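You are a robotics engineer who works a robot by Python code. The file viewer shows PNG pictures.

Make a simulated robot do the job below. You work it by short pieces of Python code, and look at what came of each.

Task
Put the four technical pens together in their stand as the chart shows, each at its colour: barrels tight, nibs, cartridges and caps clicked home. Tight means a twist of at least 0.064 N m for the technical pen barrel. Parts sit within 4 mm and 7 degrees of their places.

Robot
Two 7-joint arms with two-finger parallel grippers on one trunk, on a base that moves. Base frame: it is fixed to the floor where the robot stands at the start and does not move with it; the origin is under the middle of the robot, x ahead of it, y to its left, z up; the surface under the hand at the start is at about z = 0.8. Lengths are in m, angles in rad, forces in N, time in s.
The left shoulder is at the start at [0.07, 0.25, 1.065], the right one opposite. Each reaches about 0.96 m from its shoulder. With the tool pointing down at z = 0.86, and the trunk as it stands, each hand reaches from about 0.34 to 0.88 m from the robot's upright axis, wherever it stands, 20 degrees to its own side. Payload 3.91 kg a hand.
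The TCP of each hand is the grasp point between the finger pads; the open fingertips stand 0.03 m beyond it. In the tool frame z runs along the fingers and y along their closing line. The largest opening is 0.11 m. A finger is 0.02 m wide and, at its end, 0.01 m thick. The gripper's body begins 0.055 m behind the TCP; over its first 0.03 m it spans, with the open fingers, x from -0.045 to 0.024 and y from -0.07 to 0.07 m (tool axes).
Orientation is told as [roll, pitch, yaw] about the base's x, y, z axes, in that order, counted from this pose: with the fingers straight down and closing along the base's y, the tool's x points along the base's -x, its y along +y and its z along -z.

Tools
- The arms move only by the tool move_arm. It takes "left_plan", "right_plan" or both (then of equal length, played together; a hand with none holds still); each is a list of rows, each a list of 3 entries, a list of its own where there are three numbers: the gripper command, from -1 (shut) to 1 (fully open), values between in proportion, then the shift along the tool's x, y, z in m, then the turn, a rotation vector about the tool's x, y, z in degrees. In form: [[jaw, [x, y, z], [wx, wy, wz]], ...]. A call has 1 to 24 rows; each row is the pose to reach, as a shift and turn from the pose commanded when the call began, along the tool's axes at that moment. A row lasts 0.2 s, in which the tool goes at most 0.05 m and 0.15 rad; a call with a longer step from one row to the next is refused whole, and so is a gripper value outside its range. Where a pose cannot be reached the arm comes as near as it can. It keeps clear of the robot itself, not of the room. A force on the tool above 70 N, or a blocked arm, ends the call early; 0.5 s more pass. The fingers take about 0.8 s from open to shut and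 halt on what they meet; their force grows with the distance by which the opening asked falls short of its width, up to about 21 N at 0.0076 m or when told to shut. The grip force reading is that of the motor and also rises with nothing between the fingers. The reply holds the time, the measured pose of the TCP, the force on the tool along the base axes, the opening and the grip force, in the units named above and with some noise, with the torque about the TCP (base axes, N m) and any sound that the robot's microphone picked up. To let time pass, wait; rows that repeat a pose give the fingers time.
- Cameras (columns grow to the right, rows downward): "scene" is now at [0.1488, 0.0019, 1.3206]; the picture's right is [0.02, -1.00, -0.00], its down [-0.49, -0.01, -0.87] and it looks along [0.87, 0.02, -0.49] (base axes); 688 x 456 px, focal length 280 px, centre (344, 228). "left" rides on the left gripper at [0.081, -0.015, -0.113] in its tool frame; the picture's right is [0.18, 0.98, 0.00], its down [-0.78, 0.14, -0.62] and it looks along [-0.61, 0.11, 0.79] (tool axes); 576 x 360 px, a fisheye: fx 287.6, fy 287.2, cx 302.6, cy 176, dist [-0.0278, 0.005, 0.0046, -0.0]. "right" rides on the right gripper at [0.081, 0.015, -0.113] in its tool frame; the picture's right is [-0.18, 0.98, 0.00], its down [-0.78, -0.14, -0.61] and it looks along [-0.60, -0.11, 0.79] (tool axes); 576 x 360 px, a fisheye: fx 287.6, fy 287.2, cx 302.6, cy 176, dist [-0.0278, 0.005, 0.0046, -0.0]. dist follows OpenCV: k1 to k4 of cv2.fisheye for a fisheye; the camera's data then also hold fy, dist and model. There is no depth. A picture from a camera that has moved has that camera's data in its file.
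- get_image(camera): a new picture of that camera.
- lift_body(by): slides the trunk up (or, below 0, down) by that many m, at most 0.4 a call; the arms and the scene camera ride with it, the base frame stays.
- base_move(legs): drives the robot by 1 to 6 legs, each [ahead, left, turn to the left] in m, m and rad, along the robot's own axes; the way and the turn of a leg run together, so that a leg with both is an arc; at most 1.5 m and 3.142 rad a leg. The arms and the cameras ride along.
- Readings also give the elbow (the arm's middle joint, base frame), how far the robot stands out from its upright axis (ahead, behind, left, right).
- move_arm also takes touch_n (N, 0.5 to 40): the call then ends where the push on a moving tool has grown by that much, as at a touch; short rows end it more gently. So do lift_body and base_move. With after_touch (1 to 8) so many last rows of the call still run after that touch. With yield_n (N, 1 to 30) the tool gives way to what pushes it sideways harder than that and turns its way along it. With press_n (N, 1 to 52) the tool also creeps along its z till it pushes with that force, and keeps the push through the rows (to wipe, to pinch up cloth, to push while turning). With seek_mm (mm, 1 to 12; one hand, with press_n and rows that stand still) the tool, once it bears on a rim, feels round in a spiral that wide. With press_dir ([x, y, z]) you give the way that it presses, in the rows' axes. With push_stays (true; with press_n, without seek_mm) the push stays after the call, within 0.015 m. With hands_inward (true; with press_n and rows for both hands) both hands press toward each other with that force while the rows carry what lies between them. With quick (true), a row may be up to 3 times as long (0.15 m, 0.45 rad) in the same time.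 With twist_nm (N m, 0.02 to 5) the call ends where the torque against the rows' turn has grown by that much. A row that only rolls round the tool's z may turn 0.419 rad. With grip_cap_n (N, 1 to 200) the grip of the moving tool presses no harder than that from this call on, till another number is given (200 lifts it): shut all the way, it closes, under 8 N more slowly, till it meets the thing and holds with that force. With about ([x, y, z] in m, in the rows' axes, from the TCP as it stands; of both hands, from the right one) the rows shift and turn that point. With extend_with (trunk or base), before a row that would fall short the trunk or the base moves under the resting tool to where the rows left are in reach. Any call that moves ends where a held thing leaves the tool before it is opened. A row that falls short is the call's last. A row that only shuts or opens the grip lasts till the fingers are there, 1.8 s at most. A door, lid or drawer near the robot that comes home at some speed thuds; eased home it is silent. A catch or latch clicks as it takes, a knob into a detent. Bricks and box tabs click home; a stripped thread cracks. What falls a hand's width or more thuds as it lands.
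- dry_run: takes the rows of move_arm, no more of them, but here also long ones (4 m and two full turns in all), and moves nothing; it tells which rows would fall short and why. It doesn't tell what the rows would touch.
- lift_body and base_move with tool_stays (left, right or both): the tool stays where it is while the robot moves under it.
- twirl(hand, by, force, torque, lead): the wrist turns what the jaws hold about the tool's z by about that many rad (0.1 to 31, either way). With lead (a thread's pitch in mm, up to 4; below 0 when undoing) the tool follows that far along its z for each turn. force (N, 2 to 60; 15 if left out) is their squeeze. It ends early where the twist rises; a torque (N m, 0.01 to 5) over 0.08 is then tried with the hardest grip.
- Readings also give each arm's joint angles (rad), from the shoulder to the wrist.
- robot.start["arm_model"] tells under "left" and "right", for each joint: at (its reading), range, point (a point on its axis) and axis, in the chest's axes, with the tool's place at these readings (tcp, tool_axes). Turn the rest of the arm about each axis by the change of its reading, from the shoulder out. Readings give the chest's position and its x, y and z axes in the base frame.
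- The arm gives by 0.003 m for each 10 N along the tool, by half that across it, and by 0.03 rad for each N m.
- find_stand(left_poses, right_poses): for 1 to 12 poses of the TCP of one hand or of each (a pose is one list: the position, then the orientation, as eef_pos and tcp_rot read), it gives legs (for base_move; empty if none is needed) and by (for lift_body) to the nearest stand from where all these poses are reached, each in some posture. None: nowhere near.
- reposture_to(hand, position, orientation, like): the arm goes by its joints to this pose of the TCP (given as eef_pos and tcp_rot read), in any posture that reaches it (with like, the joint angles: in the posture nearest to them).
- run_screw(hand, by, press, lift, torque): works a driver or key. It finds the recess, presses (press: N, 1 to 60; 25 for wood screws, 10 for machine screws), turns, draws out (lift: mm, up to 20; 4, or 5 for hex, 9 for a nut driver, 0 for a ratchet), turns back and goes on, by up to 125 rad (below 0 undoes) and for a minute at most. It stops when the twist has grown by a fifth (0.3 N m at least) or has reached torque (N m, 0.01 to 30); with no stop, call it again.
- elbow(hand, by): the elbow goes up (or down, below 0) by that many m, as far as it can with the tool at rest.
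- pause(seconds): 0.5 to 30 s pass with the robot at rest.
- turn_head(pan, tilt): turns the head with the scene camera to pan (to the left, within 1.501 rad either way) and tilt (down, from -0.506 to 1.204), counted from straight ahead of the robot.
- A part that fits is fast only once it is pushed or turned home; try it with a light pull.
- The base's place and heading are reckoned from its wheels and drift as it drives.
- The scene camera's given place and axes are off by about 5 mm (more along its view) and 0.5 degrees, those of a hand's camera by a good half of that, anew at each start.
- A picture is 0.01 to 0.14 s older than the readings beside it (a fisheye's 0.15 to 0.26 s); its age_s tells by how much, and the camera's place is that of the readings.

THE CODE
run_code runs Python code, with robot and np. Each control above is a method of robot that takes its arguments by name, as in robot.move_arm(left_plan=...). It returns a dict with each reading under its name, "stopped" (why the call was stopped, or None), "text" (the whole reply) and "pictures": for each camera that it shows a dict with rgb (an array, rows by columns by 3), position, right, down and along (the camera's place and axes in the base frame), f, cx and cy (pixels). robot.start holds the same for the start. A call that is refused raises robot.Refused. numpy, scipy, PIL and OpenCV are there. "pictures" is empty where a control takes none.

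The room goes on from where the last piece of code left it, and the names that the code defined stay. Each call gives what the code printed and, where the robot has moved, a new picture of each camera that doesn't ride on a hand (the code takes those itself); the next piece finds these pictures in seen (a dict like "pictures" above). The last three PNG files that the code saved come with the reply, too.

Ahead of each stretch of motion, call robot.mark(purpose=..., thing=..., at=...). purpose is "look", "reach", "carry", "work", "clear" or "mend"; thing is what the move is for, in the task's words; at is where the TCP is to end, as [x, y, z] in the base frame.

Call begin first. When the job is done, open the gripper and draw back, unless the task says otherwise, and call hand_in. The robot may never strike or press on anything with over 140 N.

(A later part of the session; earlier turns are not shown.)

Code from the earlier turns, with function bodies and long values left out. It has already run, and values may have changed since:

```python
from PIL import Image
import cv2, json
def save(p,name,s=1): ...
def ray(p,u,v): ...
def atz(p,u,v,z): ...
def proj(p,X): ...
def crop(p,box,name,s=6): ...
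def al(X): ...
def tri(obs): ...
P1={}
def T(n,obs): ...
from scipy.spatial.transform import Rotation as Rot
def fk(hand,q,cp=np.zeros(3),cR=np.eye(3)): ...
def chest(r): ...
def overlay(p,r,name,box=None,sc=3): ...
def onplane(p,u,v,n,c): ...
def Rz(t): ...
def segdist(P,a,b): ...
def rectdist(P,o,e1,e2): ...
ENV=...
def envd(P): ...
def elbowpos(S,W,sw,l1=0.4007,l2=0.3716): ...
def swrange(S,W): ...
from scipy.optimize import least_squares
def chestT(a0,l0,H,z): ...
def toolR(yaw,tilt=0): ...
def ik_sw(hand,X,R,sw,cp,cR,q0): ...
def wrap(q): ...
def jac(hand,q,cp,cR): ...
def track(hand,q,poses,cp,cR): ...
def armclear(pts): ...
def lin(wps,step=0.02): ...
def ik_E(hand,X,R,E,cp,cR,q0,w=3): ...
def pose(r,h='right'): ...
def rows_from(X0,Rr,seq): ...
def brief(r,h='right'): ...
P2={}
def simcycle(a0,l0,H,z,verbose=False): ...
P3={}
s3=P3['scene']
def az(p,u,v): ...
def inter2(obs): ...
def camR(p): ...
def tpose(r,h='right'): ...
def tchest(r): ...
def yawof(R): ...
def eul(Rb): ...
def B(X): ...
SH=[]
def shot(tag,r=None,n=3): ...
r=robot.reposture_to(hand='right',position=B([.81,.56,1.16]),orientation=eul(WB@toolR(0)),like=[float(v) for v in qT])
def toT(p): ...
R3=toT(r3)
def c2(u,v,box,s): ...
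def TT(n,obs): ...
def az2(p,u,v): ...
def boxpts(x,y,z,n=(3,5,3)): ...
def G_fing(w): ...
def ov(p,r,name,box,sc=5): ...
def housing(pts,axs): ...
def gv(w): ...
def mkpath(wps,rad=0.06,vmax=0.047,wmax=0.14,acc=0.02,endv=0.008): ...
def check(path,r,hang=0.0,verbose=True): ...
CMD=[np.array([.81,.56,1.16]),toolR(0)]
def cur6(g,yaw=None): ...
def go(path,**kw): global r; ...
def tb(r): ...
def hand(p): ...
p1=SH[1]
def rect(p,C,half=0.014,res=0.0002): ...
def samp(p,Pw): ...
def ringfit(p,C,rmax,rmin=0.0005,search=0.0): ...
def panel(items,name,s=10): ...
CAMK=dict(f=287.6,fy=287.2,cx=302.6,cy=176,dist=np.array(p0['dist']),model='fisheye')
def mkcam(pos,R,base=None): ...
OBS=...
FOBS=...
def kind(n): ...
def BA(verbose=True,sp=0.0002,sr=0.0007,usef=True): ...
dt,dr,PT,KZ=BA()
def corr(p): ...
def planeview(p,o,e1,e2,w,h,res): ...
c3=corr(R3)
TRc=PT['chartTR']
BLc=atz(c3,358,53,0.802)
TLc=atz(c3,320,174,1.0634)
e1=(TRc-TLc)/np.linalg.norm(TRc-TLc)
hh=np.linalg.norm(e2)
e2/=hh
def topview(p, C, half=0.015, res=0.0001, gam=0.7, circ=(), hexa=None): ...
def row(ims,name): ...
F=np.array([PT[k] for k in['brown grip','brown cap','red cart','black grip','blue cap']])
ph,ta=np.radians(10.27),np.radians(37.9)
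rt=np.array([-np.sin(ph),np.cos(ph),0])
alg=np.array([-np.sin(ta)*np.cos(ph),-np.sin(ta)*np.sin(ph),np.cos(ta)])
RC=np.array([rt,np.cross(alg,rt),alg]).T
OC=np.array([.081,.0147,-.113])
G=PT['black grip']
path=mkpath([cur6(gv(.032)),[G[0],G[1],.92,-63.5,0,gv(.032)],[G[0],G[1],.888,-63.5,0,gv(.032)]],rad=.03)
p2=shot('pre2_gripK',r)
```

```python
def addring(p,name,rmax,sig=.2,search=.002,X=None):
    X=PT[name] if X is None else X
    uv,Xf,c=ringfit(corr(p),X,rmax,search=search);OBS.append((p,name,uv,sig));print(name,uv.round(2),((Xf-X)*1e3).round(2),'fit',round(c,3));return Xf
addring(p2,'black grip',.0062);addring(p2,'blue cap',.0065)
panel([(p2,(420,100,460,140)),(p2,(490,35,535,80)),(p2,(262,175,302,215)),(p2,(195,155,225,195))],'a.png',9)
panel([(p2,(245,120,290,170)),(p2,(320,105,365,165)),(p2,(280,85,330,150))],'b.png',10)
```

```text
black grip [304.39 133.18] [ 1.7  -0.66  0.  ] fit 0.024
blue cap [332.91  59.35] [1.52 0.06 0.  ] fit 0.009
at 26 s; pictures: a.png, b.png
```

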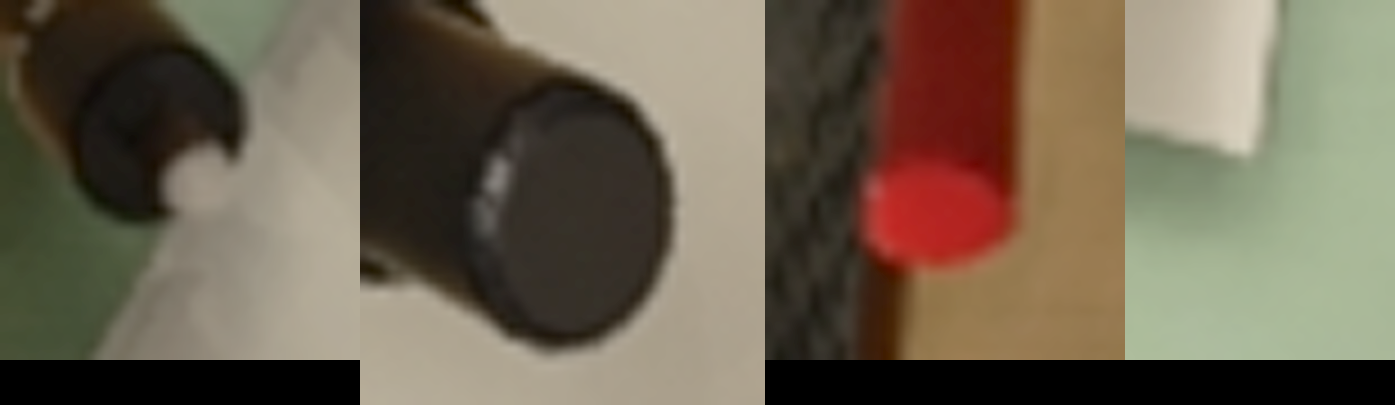

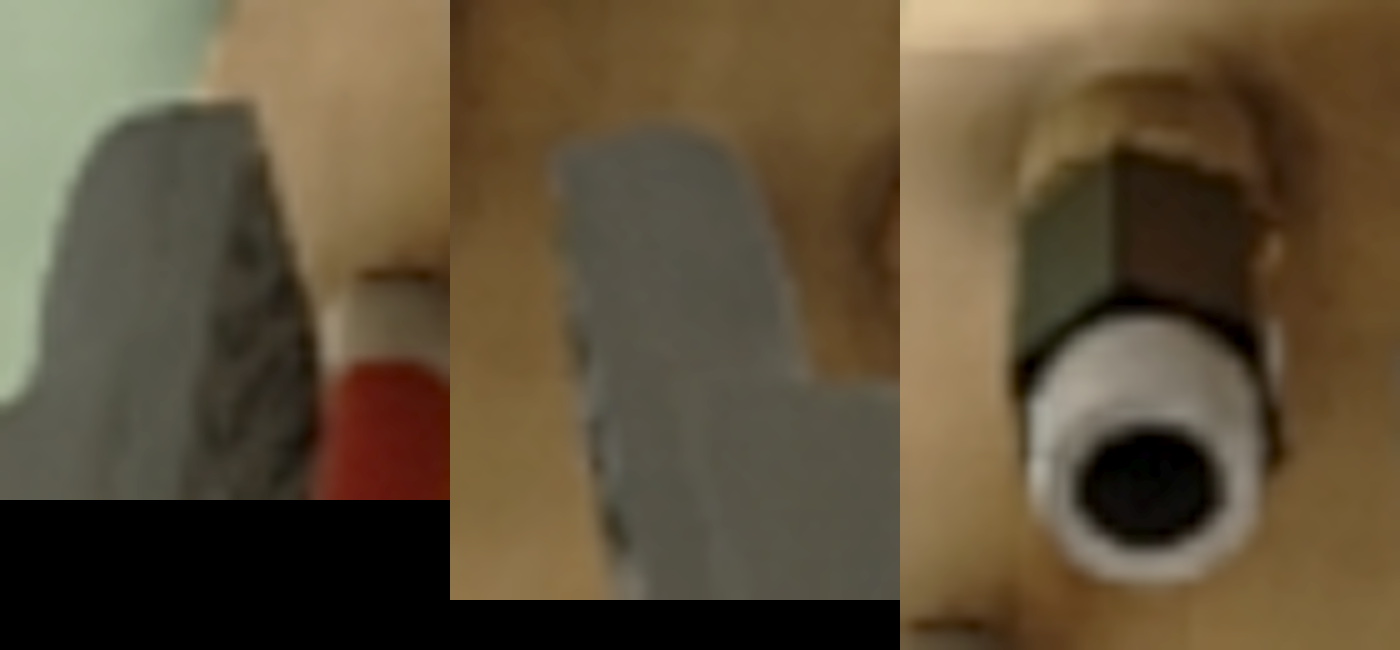

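```python
OBS+=[(p2,'black nib',c2(200,185,(420,100),9),.5),(p2,'black barrel',c2(592-360,220,(490,35),9),.5),(p2,'red cart',c2(938-765,215,(262,175),9),.3),(p2,'chartfoot',c2(1255-1125,158,(195,155),9),.5)]
FOBS+=[(.0322,1,-1,c2(253,100,(245,120),10)),(.0322,1,1,c2(548-450,152,(320,105),10))]
def BA(verbose=True,sp=0.0002,sr=0.0007,usef=True,sf=0.005,x_init=None):
    from scipy.sparse import lil_matrix
    names=sorted({o[1] for o in OBS});shots=[]
    for o in OBS:
        if not any(o[0] is s_ for s_ in shots): shots.append(o[0])
    ni={n:i for i,n in enumerate(names)}
    X0=[]
    for n in names:
        ob=[(o[0],*o[2]) for o in OBS if o[1]==n]
        X0.append(PT[n] if n in PT else (tri(ob)[0] if len(ob)>1 else atz(*ob[0],0.86)))
    kinds=sorted({kind(n) for n in names if kind(n)})
    k0=[np.median([X0[ni[n]][2] for n in names if kind(n)==k]) for k in kinds]
    HS=[hand(s_) for s_ in shots];ns=len(shots);nn=len(names);NG=16
    grp=[[o for o in OBS if o[0] is s_] for s_ in shots]
    gi=[[ni[o[1]] for o in g] for g in grp];gu=[np.array([o[2] for o in g]) for g in grp];gs=[np.array([o[3] for o in g])[:,None] for g in grp]
    kn=[ni[n] for n in names if kind(n)];kk=[kinds.index(kind(n)) for n in names if kind(n)]
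    def unpack(x): return x[:3],x[3:6],x[6:9],x[9:15],x[15],x[NG:NG+3*nn].reshape(-1,3),x[NG+3*nn:NG+3*nn+6*ns].reshape(-1,6),x[NG+3*nn+6*ns:]
    def f(x,parts=False):
        dt,dr,fg,ff,fs,Xs,ds,kz=unpack(x);oc=OC+dt;rc=Rot.from_rotvec(dr).as_matrix()@RC;res=[];info=[]
        K=dict(CAMK,f=CAMK['f']*(1+fs),fy=CAMK['fy']*(1+fs));Rs=Rot.from_rotvec(ds[:,3:]).as_matrix()
        for (Xh,Rh),d,Rd,i_,u_,s_ in zip(HS,ds,Rs,gi,gu,gs):
            Rh2=Rd@Rh;c=mkcam(Xh+d[:3]+Rh2@oc,Rh2@rc,K)
            e=proj(c,Xs[i_])-u_
            res.append((e/s_).ravel());info.append(e)
        c=mkcam(oc,rc,K)
        Pf=np.array([[sx*(0.01+fg[0]),sy*(w/2+fg[1]),0.03+fg[2]] for w,sx,sy,uv in FOBS])@Rot.from_rotvec(ff[3:]).as_matrix().T+ff[:3]
        ef=proj(c,Pf)-np.array([o[3] for o in FOBS])
        if usef: res.append(ef.ravel()/.4)
        res+=[dt/.003,dr/.005,fg/[.001,.001,.001],(ff-FF0)/FFS,[fs/sf],(ds/([sp]*3+[sr]*3)).ravel(),(Xs[kn,2]-kz[kk])/.0002]
        if parts: return info,ef
        return np.concatenate(res)
    x0=np.r_[np.zeros(NG),np.ravel(X0),np.zeros(6*ns),k0]
    o=least_squares(f,x0,x_scale=1e-3,loss='soft_l1',f_scale=2,max_nfev=40)
    dt,dr,fg,ff,fs,Xs,ds,kz=unpack(o.x);info,ef=f(o.x,True);sd=np.sqrt(np.diag(np.linalg.pinv(o.jac.T@o.jac)))
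    if verbose:
        print('cost',round(o.cost,1),'dt mm',(dt*1e3).round(2),'+-',(sd[:3]*1e3).round(2),'dr deg',np.degrees(dr).round(2),'+-',np.degrees(sd[3:6]).round(2),'fing',(fg*1e3).round(2),'ff',(ff*1e3).round(2),'fs %.4f +- %.4f'%(fs,sd[15]))
        print('finger res',np.abs(ef).max().round(2),dict(zip(kinds,[round(float(v),4) for v in kz])))
        for s_,e,d in zip(shots,info,ds): print(' ',s_['tag'],len(e),'rms %.2f max %.2f'%(np.sqrt((e**2).mean()),np.abs(e).max()),(d[:3]*1e3).round(2),(d[3:]*1e3).round(1))
    return dict(dt=dt,dr=dr,ff=ff,fs=fs,fg=fg,PT=dict(zip(names,Xs)),KZ=dict(zip(kinds,kz)),ds={s_['tag']:d for s_,d in zip(shots,ds)})
FF0=np.array([.001,0,-.001,0,0,0]);FFS=np.array([.0015,.001,.001,.003,.003,.003])
for kw in(dict(sf=1e-5),dict(sf=.02),dict(sf=1e-5,sp=.0008,sr=.002)):
    CAL=BA(**kw);print(CAL['PT']['black grip'].round(4))
```

```text
cost 54.1 dt mm [ 3.62 -0.35  1.2 ] +- [0.82 0.83 1.4 ] dr deg [-0.65 -0.28 -0.39] +- [0.11 0.12 0.16] fing [-0.57  0.74 -0.13] ff [ 2.37  1.62 -1.14 -1.38  0.22 -0.59] fs -0.0000 +- 0.0000
finger res 1.67 {'barrel': 0.9017, 'cap': 0.846, 'cart': 0.8631, 'grip': 0.8524, 'nib': 0.8789, 'rack': 0.8079}
  over 20 rms 0.34 max 0.80 [-0.17  0.08 -0.27] [ 0.5  0.7 -0.5]
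  R3 13 rms 0.34 max 0.71 [0.09 0.04 0.12] [ 0.1 -1.   0.3]
  pre_gripK 9 rms 0.27 max 0.61 [0.6  0.16 0.21] [-0.1 -0.4  0.7]
  pre2_gripK 6 rms 0.18 max 0.33 [-0.33 -0.35 -0.08] [ 0.   0.1 -0.2]
[0.8071 0.486  0.8525]
cost 52.0 dt mm [ 3.43 -1.08  2.19] +- [0.8  0.88 1.51] dr deg [-0.76 -0.44 -0.53] +- [0.12 0.14 0.18] fing [-0.56  0.73 -0.23] ff [ 2.5   1.52 -1.24 -1.29  0.2  -1.34] fs -0.0073 +- 0.0036
finger res 1.65 {'barrel': 0.9013, 'cap': 0.8461, 'cart': 0.8631, 'grip': 0.8526, 'nib': 0.879, 'rack': 0.8083}
  over 20 rms 0.34 max 0.83 [-0.15 -0.02 -0.25] [ 0.   0.6 -0.5]
  R3 13 rms 0.33 max 0.74 [0.05 0.09 0.08] [ 0.4 -0.5  0.4]
  pre_gripK 9 rms 0.25 max 0.59 [0.5  0.17 0.21] [-0.1 -0.4  0.6]
  pre2_gripK 6 rms 0.18 max 0.34 [-0.27 -0.27 -0.06] [ 0.1  0.1 -0.3]
[0.807  0.486  0.8526]
cost 31.8 dt mm [ 1.38 -0.15  1.16] +- [1.04 1.08 1.4 ] dr deg [-0.43 -0.06 -0.14] +- [0.16 0.16 0.18] fing [-0.61  0.7  -0.13] ff [ 0.87  0.92 -1.13 -1.38  0.06  0.89] fs -0.0000 +- 0.0000
finger res 1.66 {'barrel': 0.9013, 'cap': 0.847, 'cart': 0.8623, 'grip': 0.8526, 'nib': 0.878, 'rack': 0.8074}
  over 20 rms 0.24 max 0.62 [-0.21 -0.08 -1.51] [ 0.1  0.7 -1.7]
  R3 13 rms 0.25 max 0.52 [-0.2   0.28  0.25] [ 1.1  0.1 -0.5]
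  pre_gripK 9 rms 0.14 max 0.36 [1.14 0.36 1.74] [-0.3 -0.9  4.7]
  pre2_gripK 6 rms 0.11 max 0.20 [-0.55 -0.58 -0.33] [ 0.3  0.2 -1.1]
[0.8069 0.4842 0.8526]
at 26 s; pictures: none, as the robot has not moved
```

```python
def fcam(CAL):
    # camera in the fingers' frame
    Rf=Rot.from_rotvec(CAL['ff'][3:]).as_matrix();K=dict(CAMK,f=CAMK['f']*(1+CAL['fs']),fy=CAMK['fy']*(1+CAL['fs']))
    return mkcam(Rf.T@(OC+CAL['dt']-CAL['ff'][:3]),Rf.T@Rot.from_rotvec(CAL['dr']).as_matrix()@RC,K)
for kw in(dict(sf=1e-5),dict(sf=1e-5,sp=.0006,sr=.0015)):
    CAL=BA(verbose=False,**kw);fc=fcam(CAL)
    zt=hand(p2)[0][2]-CAL['ff'][2]-CAL['KZ']['grip']
    print(fc['position'].round(4),zt,atz(fc,304.39,133.18,zt).round(4))
    print(proj(fc,[[sx*(0.01+CAL['fg'][0]),sy*(w/2+CAL['fg'][1]),0.03+CAL['fg'][2]] for w,sx,sy,uv in FOBS])-np.array([o[3] for o in FOBS]))
for Px in(P1,P2): print(Px['right']['position'],Px['right']['along'],Px['right']['right'])
print(P3['left']['position'],P3['left']['along']);x=robot.get_image(camera='left')['pictures']['left'];print(x['position']-[0,0,.045],x['along'])
```

```text
[ 0.0823  0.0129 -0.1106] 0.03625413449682635 [-0.0002  0.0012  0.0363]
[[ 0.07315411 -0.13886802]
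 [-0.39318632 -0.2502571 ]
 [-0.00948239  0.52329862]
 [-0.35420608 -0.43845641]
 [ 0.01544697  0.36351058]
 [ 0.39322348  1.67291873]
 [-0.295793   -0.47042619]
 [-0.07642566 -0.24661675]
 [ 0.49779264 -0.03294292]]
[ 0.0817  0.0135 -0.1107] 0.036074182961918 [-0.0001  0.0012  0.0361]
[[ 0.11712761 -0.07905105]
 [-0.34124617 -0.23819749]
 [ 0.03622435  0.42854392]
 [-0.21058728 -0.51820169]
 [-0.00960417  0.3893769 ]
 [ 0.41469815  1.66548959]
 [-0.39444604 -0.49626398]
 [-0.10405082 -0.22615056]
 [ 0.38850757 -0.05098414]]
[ 0.3688 -0.2094  1.4047] [ 0.603  -0.1101 -0.7901] [ 0.1795  0.9838 -0.0001]
[ 0.3691 -0.2093  1.4049] [ 0.6028 -0.1102 -0.7903] [ 0.1796  0.9837 -0.0002]
[0.3346 0.6453 0.7331] [ 0.5524  0.2737 -0.7874]
[0.3351 0.6452 0.7317] [ 0.5529  0.274  -0.7869]
at 26 s; pictures: none, as the robot has not moved
```

```python
FOBS.pop(5);CAL=BA(verbose=False,sf=1e-5,sp=.0004,sr=.001);fc=fcam(CAL);PT=CAL['PT'];KZ=CAL['KZ'];dt=CAL['dt'];dr=CAL['dr']
def grasp_at(X,yaw,w,tilt=0):
    c=cur6(gv(w),yaw);mid=[X[0],X[1],X[2]+.6*(c[2]-X[2]),yaw,tilt,gv(w)]
    path=mkpath([c,mid,[*X,yaw,tilt,gv(w)]],rad=.01,acc=.012,endv=.004)
    path=np.vstack([path,[*X,yaw,tilt,-1]]);return go(path)
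Xg=CMD[0]+CMD[1]@[0,.0012,.023]
grasp_at(Xg,-63.5,.032)
p3=shot('held_gripK',r);save(p3,'right.png',2);panel([(p3,(260,90,350,210))],'a.png',8)
X,R=hand(p3);print(X.round(4),R[:2,2].round(4),Xg.round(4))
```

```text
t 27.8 stop None pos [0.8066 0.4835 0.8665] yaw -63.6 z-ax [-0.001 -0.   ] F [ 0.6 -0.1 -0.3] T [0.03 0.02 0.01] w 0.0152 gf 21.0 q [1.159, 1.189, -2.03, 1.527, -1.747, 0.731, -0.738] el [0.719 0.256 1.336] cz 1.4107
[0.8083 0.4836 0.8653] [-0.0023 -0.0015] [0.8071 0.4845 0.865 ]
at 28 s; pictures: scene, right.png, a.png
```

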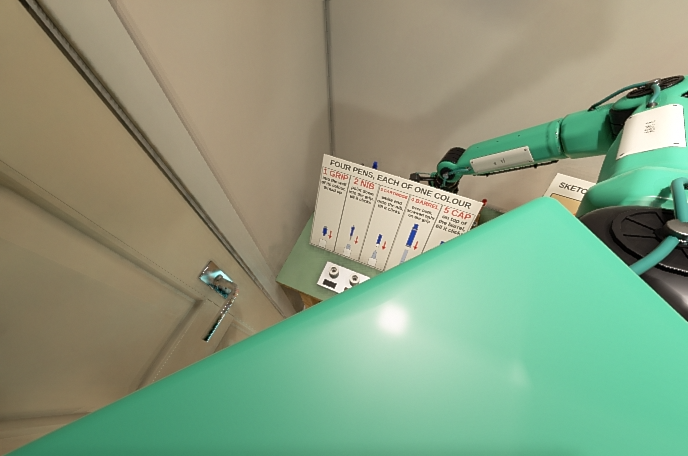

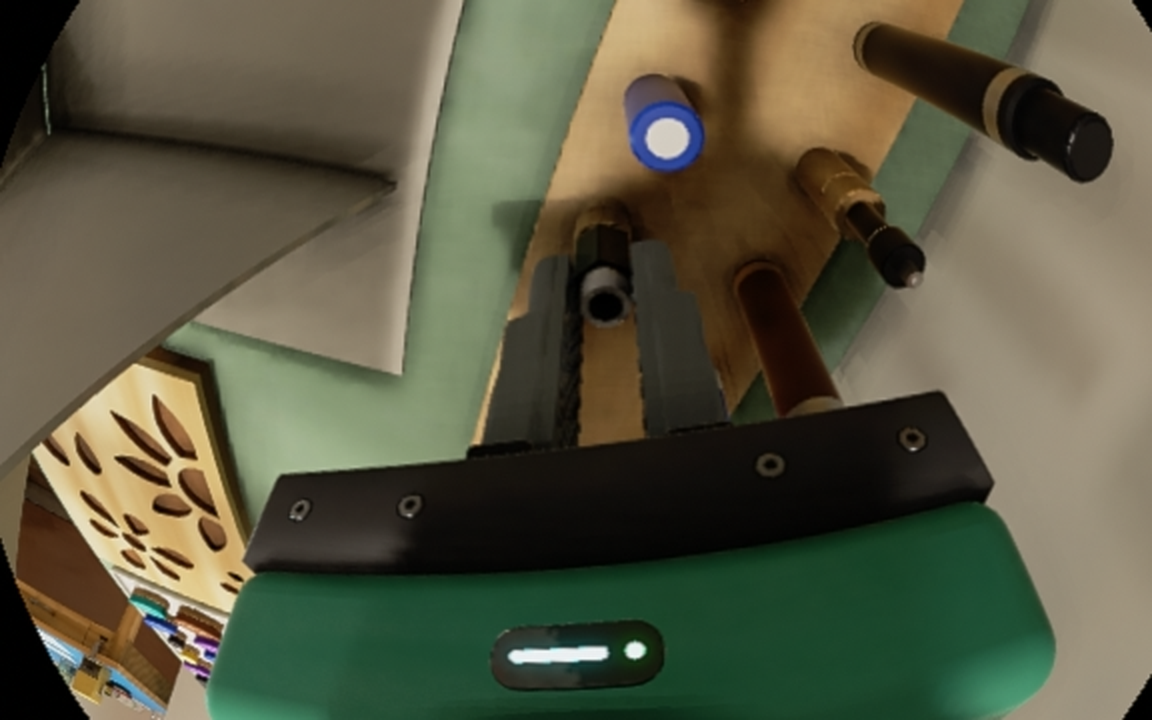

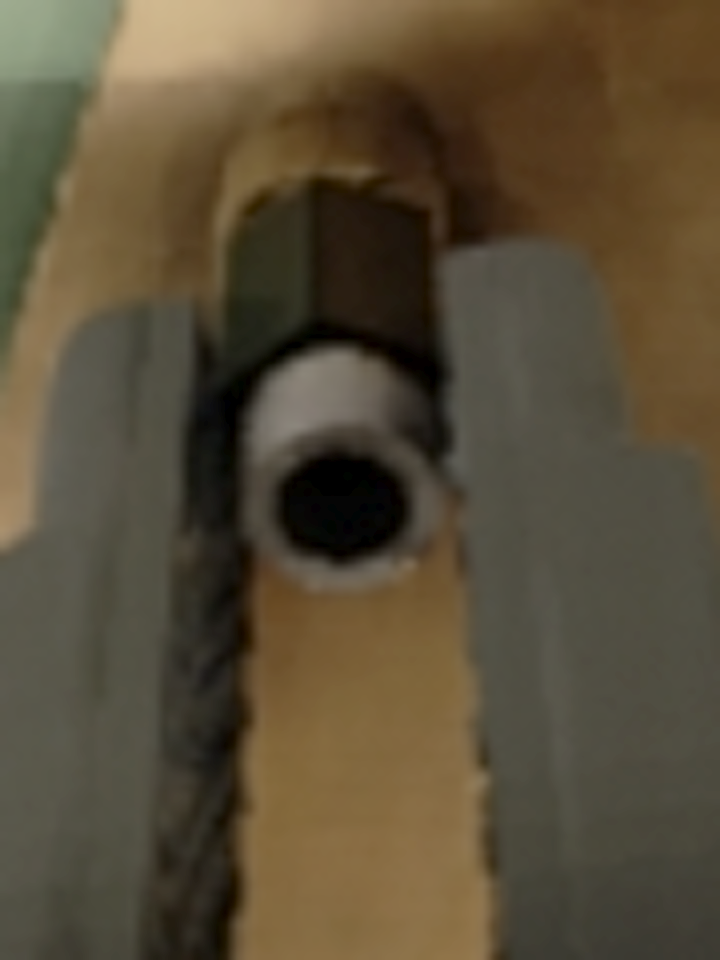

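```python
def inhand(p,z,rmax,x0=(0,0),search=.002):
    c=dict(fc);c['rgb']=p['rgb'];uv,X,cst=ringfit(c,np.array([*x0,z]),rmax,search=search);return uv,X,cst
print(inhand(p3,0.0137,.0055))
addring(p3,'blue cap',.0065)
S3=toT(s3)
print(atz(S3,333.5,264,.845),atz(S3,355.5,272.5,.845),atz(corr(R3),341,19,.81),atz(S3,328,255,.81))
ENV.update(chart=(np.array([.548,.393,.80]),np.array([.004,.427,0]),np.array([.155,0,.265])))
c=cur6(-1,-63.5)
path=mkpath([c,[c[0],c[1],.92,-63.5,0,-1],[.815,.52,1.13,-63.5,0,-1],[.70,.60,1.175,-62,0,-1],[.55,.68,1.11,-60,0,-1],[.485,.69,.955,-60,0,-1]],rad=[.03,.1,.1,.1],acc=.012)
print(path.round(3));check(path,r,hang=.057);
```

```text
(array([302.30555128, 152.54930508]), array([ 0.00142854, -0.00001337,  0.0137    ]), np.float64(0.07227864468133528))
blue cap [333.22  68.71] [0.35 1.49 0.  ] fit 0.008
[0.48368504 0.70891557 0.845     ] [0.48338765 0.64293625 0.845     ] [0.51819289 0.73877443 0.81      ] [0.51685124 0.74215371 0.81      ]
[[  0.807   0.485   0.876 -63.5     0.     -1.   ]
 [  0.807   0.485   0.899 -63.5     0.     -1.   ]
 [  0.808   0.487   0.933 -63.5     0.     -1.   ]
 [  0.809   0.494   0.978 -63.5     0.     -1.   ]
 [  0.811   0.502   1.022 -63.5     0.     -1.   ]
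 [  0.811   0.51    1.065 -63.474   0.     -1.   ]
 [  0.801   0.524   1.107 -63.336   0.     -1.   ]
 [  0.779   0.544   1.139 -63.033   0.     -1.   ]
 [  0.746   0.568   1.156 -62.596   0.     -1.   ]
 [  0.709   0.592   1.162 -62.107   0.     -1.   ]
 [  0.67    0.615   1.157 -61.603   0.     -1.   ]
 [  0.633   0.636   1.146 -61.103   0.     -1.   ]
 [  0.597   0.655   1.127 -60.643   0.     -1.   ]
 [  0.564   0.669   1.1   -60.296   0.     -1.   ]
 [  0.537   0.68    1.066 -60.086   0.     -1.   ]
 [  0.517   0.685   1.03  -60.006   0.     -1.   ]
 [  0.504   0.687   1.    -60.      0.     -1.   ]
 [  0.494   0.689   0.977 -60.      0.     -1.   ]
 [  0.488   0.69    0.962 -60.      0.     -1.   ]
 [  0.485   0.69    0.955 -60.      0.     -1.   ]]
20 rows {'body': (np.float64(0.043), 'chart'), 'cam': (np.float64(0.057), 'chart'), 'wrist': (np.float64(0.054), 'chart'), 'tip': (np.float64(0.039), 'chart'), 'arm': (np.float64(0.049), 'chart')} err 0.0002 qend [ 1.2   0.68 -1.96  2.08 -2.16  1.2   0.31] elbow [0.725 0.447 1.289] j2max 1.41 j4max 2.23
at 28 s; pictures: none, as the robot has not moved
```

```python
path=mkpath([c,[c[0],c[1],.92,-63.5,0,-1],[.815,.52,1.13,-63.5,0,-1],[.70,.61,1.175,-62,0,-1],[.54,.695,1.11,-60,0,-1],[.484,.707,.96,-60,0,-1]],rad=[.03,.1,.1,.1],acc=.012)
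check(path,r,hang=.057)
robot.mark(purpose="carry",thing="black grip",at=B([.484,.707,.88]))
go(path)
p4=shot('over_wellK',r);save(p4,'right.png',2);print(inhand(p4,0.0137,.0055))
```

```text
20 rows {'body': (np.float64(0.043), 'chart'), 'cam': (np.float64(0.057), 'chart'), 'wrist': (np.float64(0.054), 'chart'), 'tip': (np.float64(0.039), 'chart'), 'arm': (np.float64(0.049), 'chart')} err 0.0002 qend [ 1.22  0.65 -1.95  2.05 -2.12  1.21  0.3 ] elbow [0.724 0.462 1.291] j2max 1.41 j4max 2.21
t 32.9 stop None pos [0.4842 0.7072 0.9585] yaw -60.0 z-ax [ 0.001 -0.005] F [ 0.1 -0.4 -0.4] T [-0.02 -0.03  0.01] w 0.0152 gf 21.1 q [1.234, 0.651, -1.962, 2.061, -2.121, 1.21, 0.311] el [0.723 0.466 1.291] cz 1.4078
(array([304.73618434, 151.49087178]), array([0.00184779, 0.00133253, 0.0137    ]), np.float64(0.4950586673662745))
at 33 s; pictures: scene, right.png
```

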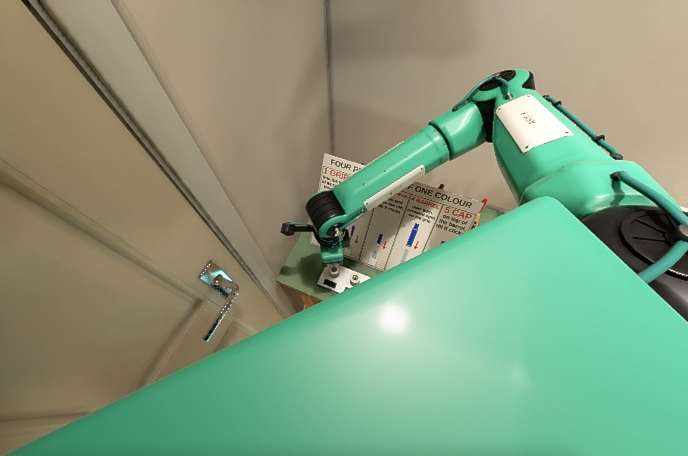

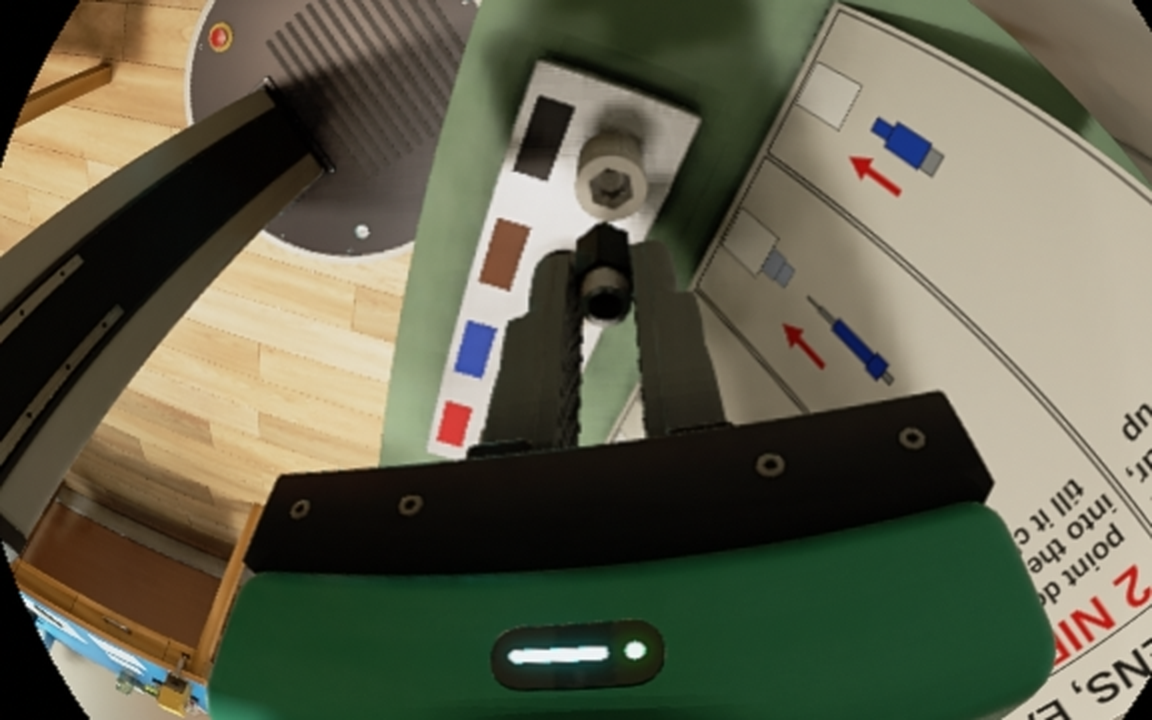

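```python
c4=corr(p4)
W0=atz(c4,305.5,93,.845);print(W0)
print('corners',[atz(c4,*uv,.81).round(4) for uv in[(269.5,30),(350.5,58.5),(214,226)]])
row([topview(p4,W0,half=.02,res=.00006,gam=1,circ=(.015,),hexa=(.0095,0)),cv2.resize((255*(p4['rgb'][70:170,265:345]/255.)**.55).astype(np.uint8),(534,667),interpolation=cv2.INTER_CUBIC)],'a.png')
im=planeview(c4,TLc+e2*.17,e1,e2,.19,.14,.00015);Image.fromarray(im).save('b.png')
```

```text
[0.49133706 0.7043448  0.845     ]
corners [array([0.445 , 0.7399, 0.81  ]), array([0.5234, 0.7396, 0.81  ]), array([0.4427, 0.4684, 0.81  ])]
at 33 s; pictures: a.png, b.png
```

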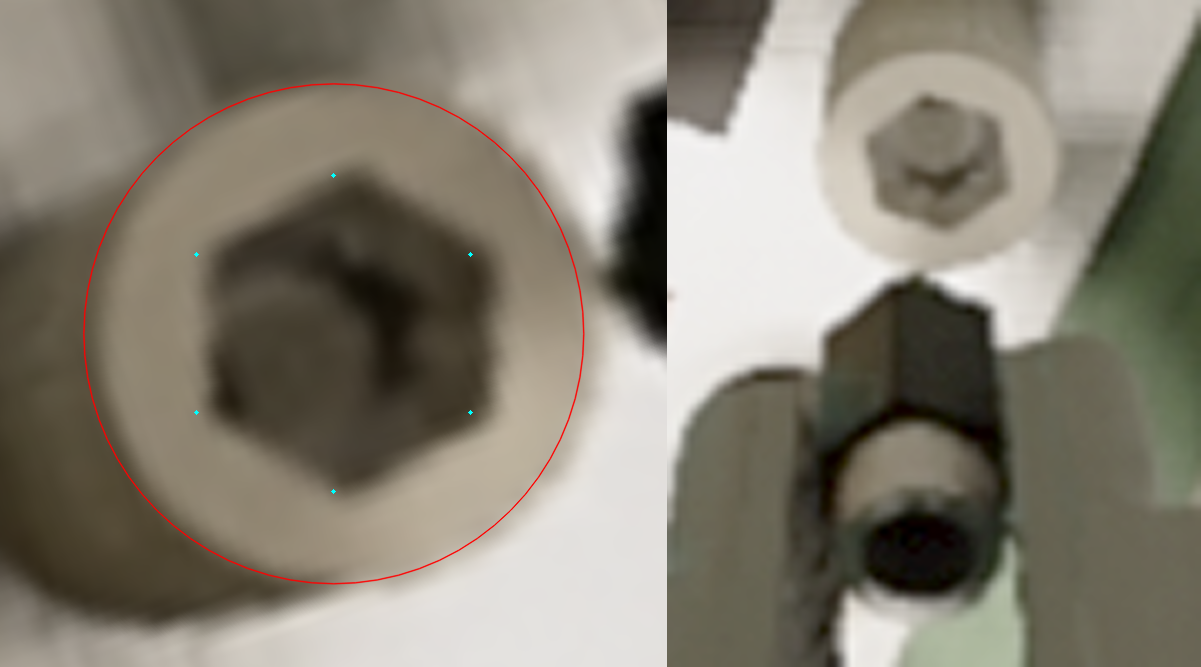

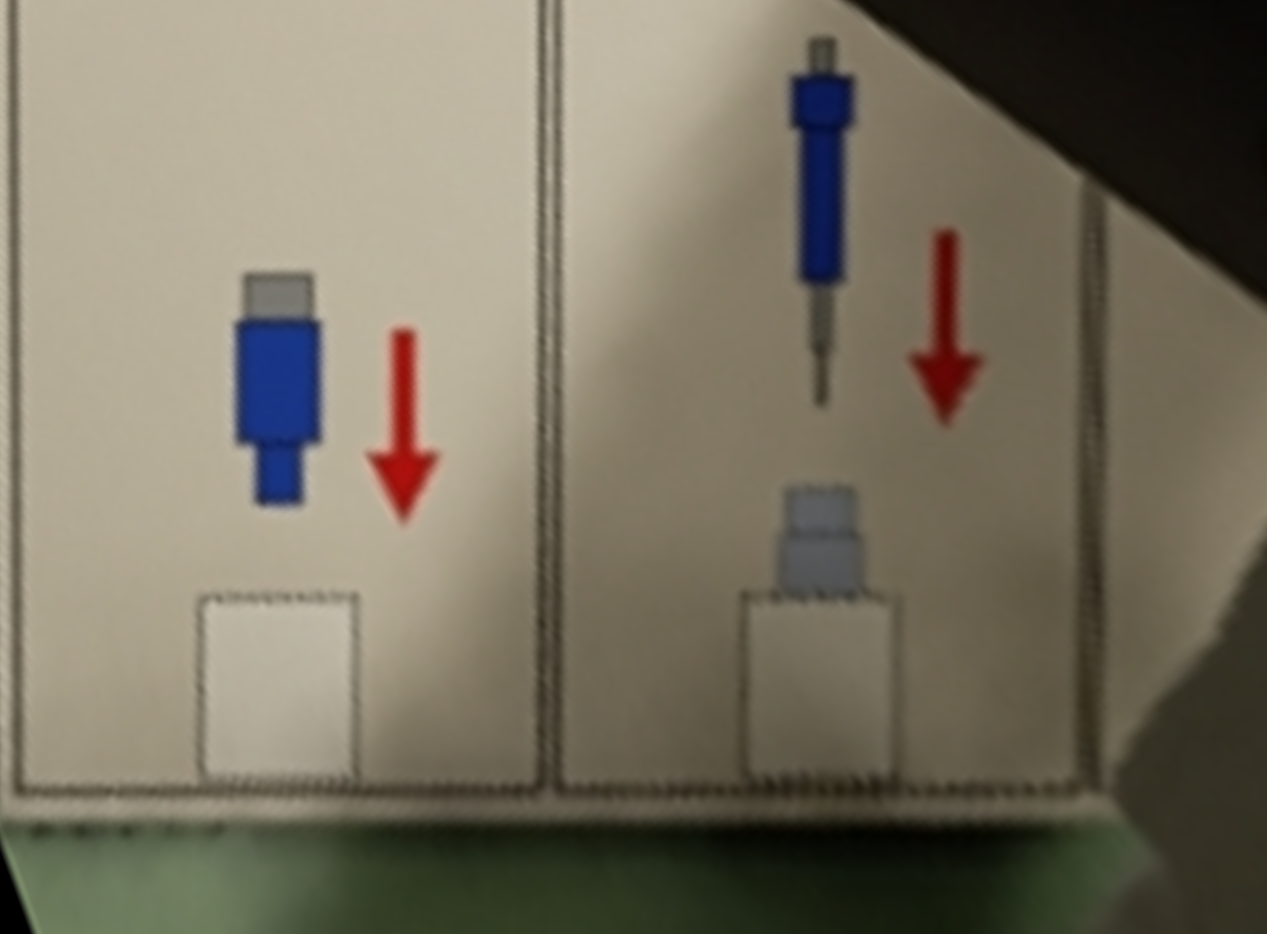

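```python
from scipy.ndimage import map_coordinates, gaussian_filter
def edgefit(cam,img,model,x0,prior,rng=(3,2,1.5),show=None,box=None,sc=10,minq=4,ims=None):
    """model(x)-> list of (points Nx3, sign): polylines; sign +1/-1/0 = wanted polarity (brighter to the normal side)"""
    g=img.astype(float);from scipy.ndimage import spline_filter
    sp=[spline_filter(g[...,c]) for c in range(3)];x=np.array(x0,float);prior=np.array(prior,float)
    def pr(x): return [proj(cam,m[0]) for m in model(x)]
    for R_ in rng:
        U=pr(x);Ns=[];Ts=[];Ws=[]
        for u,m in zip(U,model(x)):
            t=np.gradient(u,axis=0);t/=np.linalg.norm(t,axis=1)[:,None]+1e-12;n=np.stack([t[:,1],-t[:,0]],1)
            d=np.arange(-R_-.5,R_+.51,.1);Pp=u[:,None]+d[None,:,None]*n[:,None]
            v=np.stack([np.mean([map_coordinates(sp[c],[Pp[...,1]+k*t[:,None,1],Pp[...,0]+k*t[:,None,0]],prefilter=False,mode='nearest') for k in(-.6,0,.6)],0) for c in range(3)],-1)
            gr=v[:,10:]-v[:,:-10];dd=d[5:-5];mag=np.linalg.norm(gr,axis=-1)
            if m[1]: mag=mag*(gr.sum(-1)*m[1]>0)
            j=mag.argmax(1);q=mag.max(1);ok=(j>0)&(j<len(dd)-1)&(q>minq)
            Ns.append(n);Ts.append(u+dd[j][:,None]*n);Ws.append(ok*np.minimum(1,q/25))
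        N=np.vstack(Ns);Tg=np.vstack(Ts);Wt=np.concatenate(Ws)
        def f(y):
            y=y*1e-3
            return np.r_[((np.vstack(pr(y))-Tg)*N).sum(1)*Wt/.3,(y-x0)/prior]
        o=least_squares(f,x*1e3,loss='cauchy',f_scale=1.5);x=o.x*1e-3
    sd=np.sqrt(np.diag(np.linalg.pinv(o.jac.T@o.jac)))*1e-3
    e=((np.vstack(pr(x))-Tg)*N).sum(1)[Wt>0]
    if show is not None:
        U=pr(x);al_=np.vstack(U)
        if box is None: box=(int(al_[:,0].min()-8),int(al_[:,1].min()-8),int(al_[:,0].max()+9),int(al_[:,1].max()+9))
        box=(max(box[0],0),max(box[1],0),box[2],box[3])
        im=cv2.resize(img[box[1]:box[3],box[0]:box[2]],None,fx=sc,fy=sc,interpolation=cv2.INTER_CUBIC);im=(255*(im/255.)**.65).astype(np.uint8)
        for u in U: cv2.polylines(im,[(((u-box[:2]+.5)*sc-.5)*16).astype(np.int32)],False,(0,255,255),1,cv2.LINE_AA,4)
        for t_,w in zip(Tg,Wt):
            if w>0: cv2.circle(im,tuple(((t_-box[:2]+.5)*sc-.5).astype(int)),2,(255,0,255),-1)
        show.append(im)
    return x,sd,float(np.median(np.abs(e))),len(e)
def showrow(ims,name):
    h=max(i.shape[0] for i in ims);Image.fromarray(np.hstack([np.pad(i,((0,h-i.shape[0]),(0,4),(0,0))) for i in ims])).save(name)
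def arc(c,r_,a0=0,a1=360,n=36):
    t=np.radians(np.linspace(a0,a1,n));return np.stack([c[0]+r_*np.cos(t),c[1]+r_*np.sin(t),np.full(n,c[2])],1)
def seg(a,b,n=8,m=.12): return np.array(a)+(np.array(b)-np.array(a))*np.linspace(m,1-m,n)[:,None]
def hexv(c,af,an,k): t=an+k*np.pi/3;return np.array([c[0]+af/np.sqrt(3)*np.cos(t),c[1]+af/np.sqrt(3)*np.sin(t),c[2]])
def held_grip(x):  # x,y,ztop,af,rbore,tilt
    X,Y,Z,af,rb,tl=x
    b=[X+tl*.033,Y,Z+.033];m=[X+tl*.009,Y,Z+.009]
    return [(arc([X,Y,Z],rb),0),(seg(hexv(b,af,0,0),hexv(b,af,0,1)),0),(seg(hexv(b,af,0,0),hexv(b,af,0,-1)),0),(seg(hexv(b,af,0,0),hexv(m,af,0,0)),0),
            (seg(hexv(b,af,0,-1),hexv(m,af,0,-1),4,.1)[:2],0),(seg(hexv(b,af,0,1),hexv(m,af,0,1),4,.1)[:2],0),(arc(m,.0065,-60,60,10),0)]
def well(x,a0=0,a1=360,ks=range(6)):
    X,Y,Z,ro,af,an=x
    return [(arc([X,Y,Z],ro,a0,a1),0)]+[(seg(hexv([X,Y,Z],af,an,k),hexv([X,Y,Z],af,an,k+1),6,.2),0) for k in ks]
ims=[]
for p in(p3,p4):
    print(*[np.round(v,4) for v in edgefit(fc,p['rgb'],held_grip,[.001,0,.0137,.016,.0042,0],[.002,.001,.001,.0005,.0005,.01],show=ims)])
print(*[np.round(v,4) for v in edgefit(c4,p4['rgb'],well,[.4913,.7033,.845,.0152,.0172,-.01],[.002,.002,1e-5,.001,.001,.05],show=ims)])
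showrow(ims,'a.png');print(CAL['ff'],CAL['KZ'],hand(p3)[0])
```

```text
[ 0.0009 -0.0001  0.014   0.0156  0.0045 -0.003 ] [0.0005 0.0001 0.0008 0.0002 0.     0.0058] 0.2385 67
[ 0.0008 -0.0002  0.0143  0.0157  0.0044 -0.0024] [0.0006 0.0001 0.0009 0.0002 0.0001 0.0056] 0.2026 71
[0.4913 0.7033 0.845  0.015  0.0171 0.0036] [0.0001 0.0001 0.     0.0001 0.0001 0.0229] 0.1099 70
[ 0.00158993  0.00131727 -0.00115313 -0.00125159  0.00016925  0.00015293] {'barrel': np.float64(0.9014710744215926), 'cap': np.float64(0.8461986265435391), 'cart': np.float64(0.8627535419837673), 'grip': np.float64(0.8524378433304306), 'nib': np.float64(0.8783055691635416), 'rack': np.float64(0.807808254731761)} [0.80828329 0.48362056 0.8652651 ]
at 33 s; pictures: a.png
```

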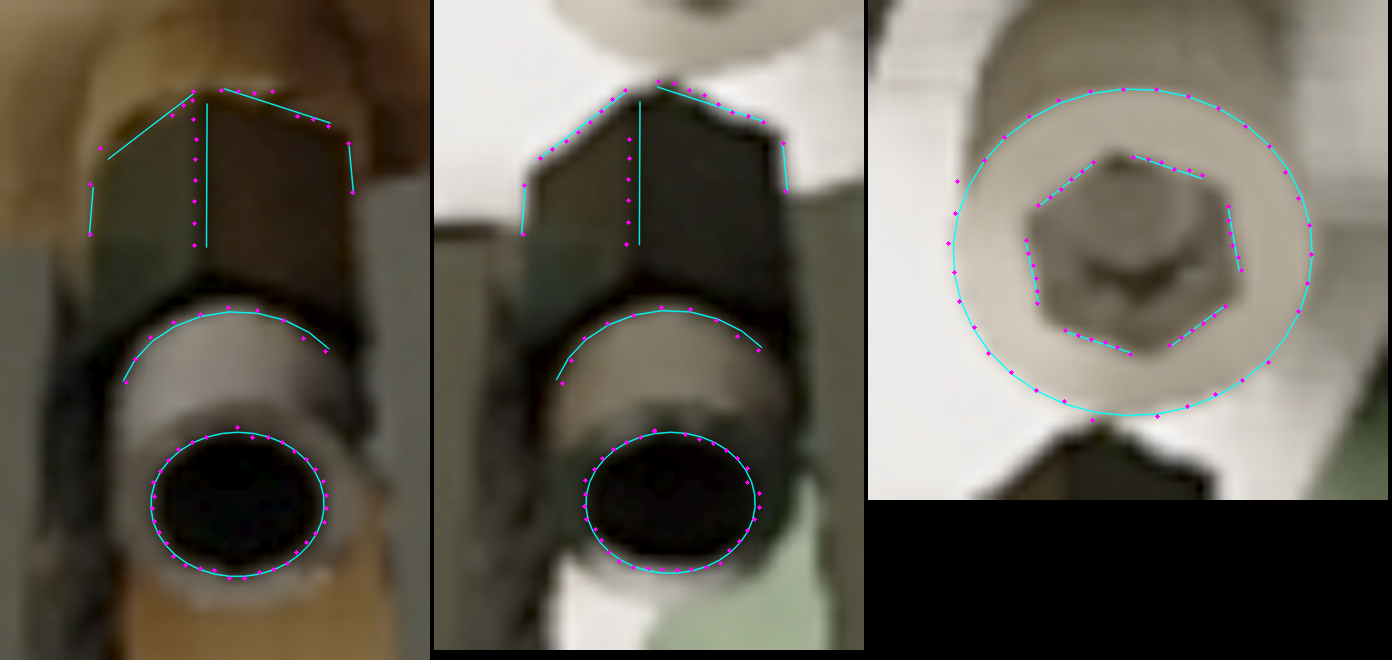

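```python
def held_grip(x):  # x,y,ztop,af,rbore,tilt,rot
    X,Y,Z,af,rb,tl,an=x
    b=[X+tl*.033,Y,Z+.033];m=[X+tl*.009,Y,Z+.009]
    return [(arc([X,Y,Z],rb),0),(seg(hexv(b,af,an,0),hexv(b,af,an,1)),0),(seg(hexv(b,af,an,0),hexv(b,af,an,-1)),0),
            (seg(hexv(b,af,an,-1),hexv(m,af,an,-1),4,.1)[:2],0),(seg(hexv(b,af,an,1),hexv(m,af,an,1),4,.1)[:2],0),(arc(m,.0065,-60,60,10),0)]
xg=edgefit(fc,p4['rgb'],held_grip,[.001,0,.014,.016,.0045,0,0],[.002,.001,.0007,.0005,.0005,.005,.1]);print(*[np.round(v,4) for v in xg])
def fingers(p):
    X,R=hand(p);return X+R@CAL['ff'][:3],R@Rot.from_rotvec(CAL['ff'][3:]).as_matrix()
Xf,Rf=fingers(p4);print(Xf.round(4),CMD[0],Rf[:2,2].round(4))
WK=np.array([.4913,.7033,.845])
tipf=np.array([xg[0][0],xg[0][1],.014+.033])
yaw=-61
Xt=WK+[0,0,.019]-toolR(yaw)@tipf+(CMD[0]-Xf)
print(Xt)
path=mkpath([cur6(-1,yaw),[Xt[0],Xt[1],Xt[2]+.02,yaw,0,-1],[*Xt,yaw,0,-1]],rad=.015,acc=.012,endv=.004)
go(path)
p5=shot('pre_wellK',r);panel([(p5,(255,60,355,180))],'a.png',8)
Xf,Rf=fingers(p5);print((Xf+Rf@tipf).round(4),Rf[:2,2].round(4),yawof(Rf))
```

```text
[ 0.0008 -0.0002  0.0144  0.0157  0.0044 -0.0009  0.0035] [0.0004 0.0001 0.0007 0.0002 0.0001 0.004  0.0208] 0.2007 65
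[0.4859 0.7091 0.9604] [0.484 0.707 0.96 ] [ 0.004  -0.0053]
[0.48986685 0.70063215 0.91059937]
t 34.2 stop None pos [0.4898 0.7013 0.9102] yaw -60.8 z-ax [-0.003 -0.001] F [-0.3 -0.3 -0.7] T [0.02 0.05 0.  ] w 0.0152 gf 21.0 q [1.152, 0.644, -1.984, 1.97, -2.192, 1.141, 0.295] el [0.717 0.46  1.268] cz 1.4079
[0.4902 0.7023 0.8635] [ 0.0001 -0.0031] -60.82802771166941
at 34 s; pictures: scene, a.png
```

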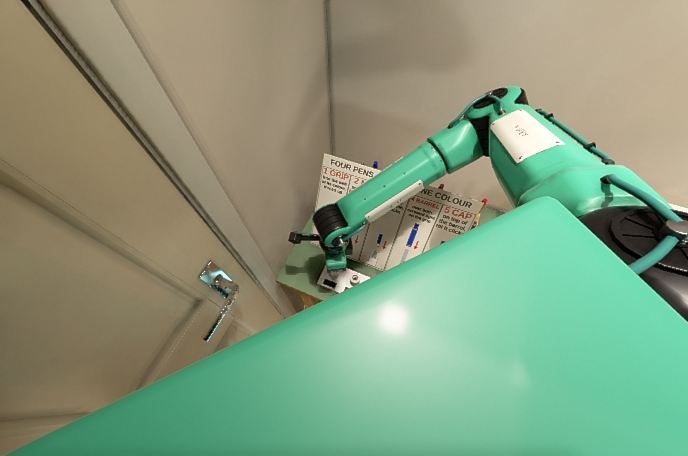

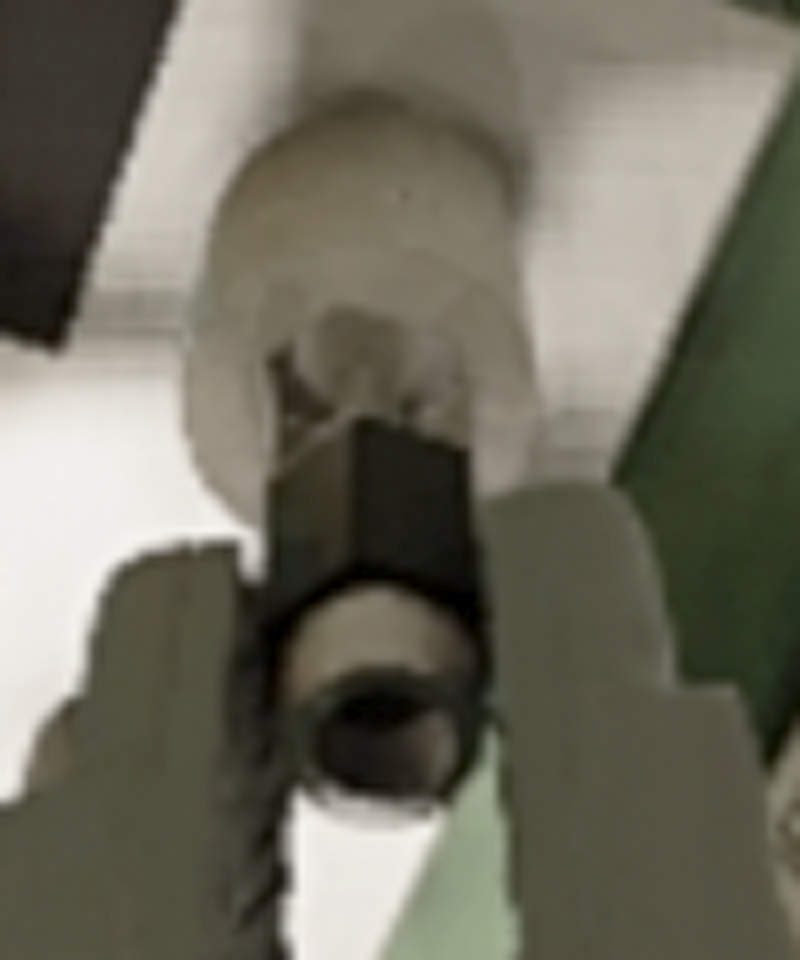

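```python
def corr(p):
    Xh,Rh=hand(p);return mkcam(Xh+Rh@(OC+CAL['dt']),Rh@Rot.from_rotvec(CAL['dr']).as_matrix()@RC,p)
def sil(cam,c,r_,z0,z1,n=8,tilt=(0,0)):
    # the two outline edges of an upright cylinder
    d=np.array(c[:2])-cam['position'][:2];D=np.linalg.norm(d);a=np.arctan2(-d[1],-d[0]);b=np.arccos(r_/D);out=[]
    for sg in(-1,1):
        q=np.array(c[:2])+r_*np.array([np.cos(a+sg*b),np.sin(a+sg*b)])
        out.append((seg([*(q+np.array(tilt)*(z0-c[2])),z0],[*(q+np.array(tilt)*(z1-c[2])),z1],n,0),0))
    return out
def camaz(cam,c): d=cam['position'][:2]-np.array(c[:2]);return np.degrees(np.arctan2(d[1],d[0]))
c5=corr(p5);az_=camaz(c5,WK)
def well2(x):
    X,Y,Z,zb=x;c=[X,Y,Z]
    return [(arc(c,.015,az_+95,az_+140,10),0),(arc(c,.015,az_-115,az_-90,6),0),(arc(c,.015,az_-70,az_+70,20),0),(arc([X,Y,zb],.015,az_-70,az_+70,16),0)]+sil(c5,c,.015,Z-.003,zb+.003)+[(seg(hexv(c,.0171,0,k),hexv(c,.0171,0,k+1),6,.2),0) for k in(1,2)]
ims=[]
for sz in(1e-5,.003):
    print(*[np.round(v,4) for v in edgefit(c5,p5['rgb'],well2,[*WK,.81],[.002,.002,sz,.003],show=ims,minq=2.5)])
showrow(ims,'a.png')
```

```text
[0.4887 0.7024 0.845  0.8023] [0.0001 0.0001 0.     0.0008] 0.367 71
[0.4885 0.7033 0.8473 0.8057] [0.0001 0.0003 0.0006 0.0012] 0.3143 72
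at 34 s; pictures: a.png
```

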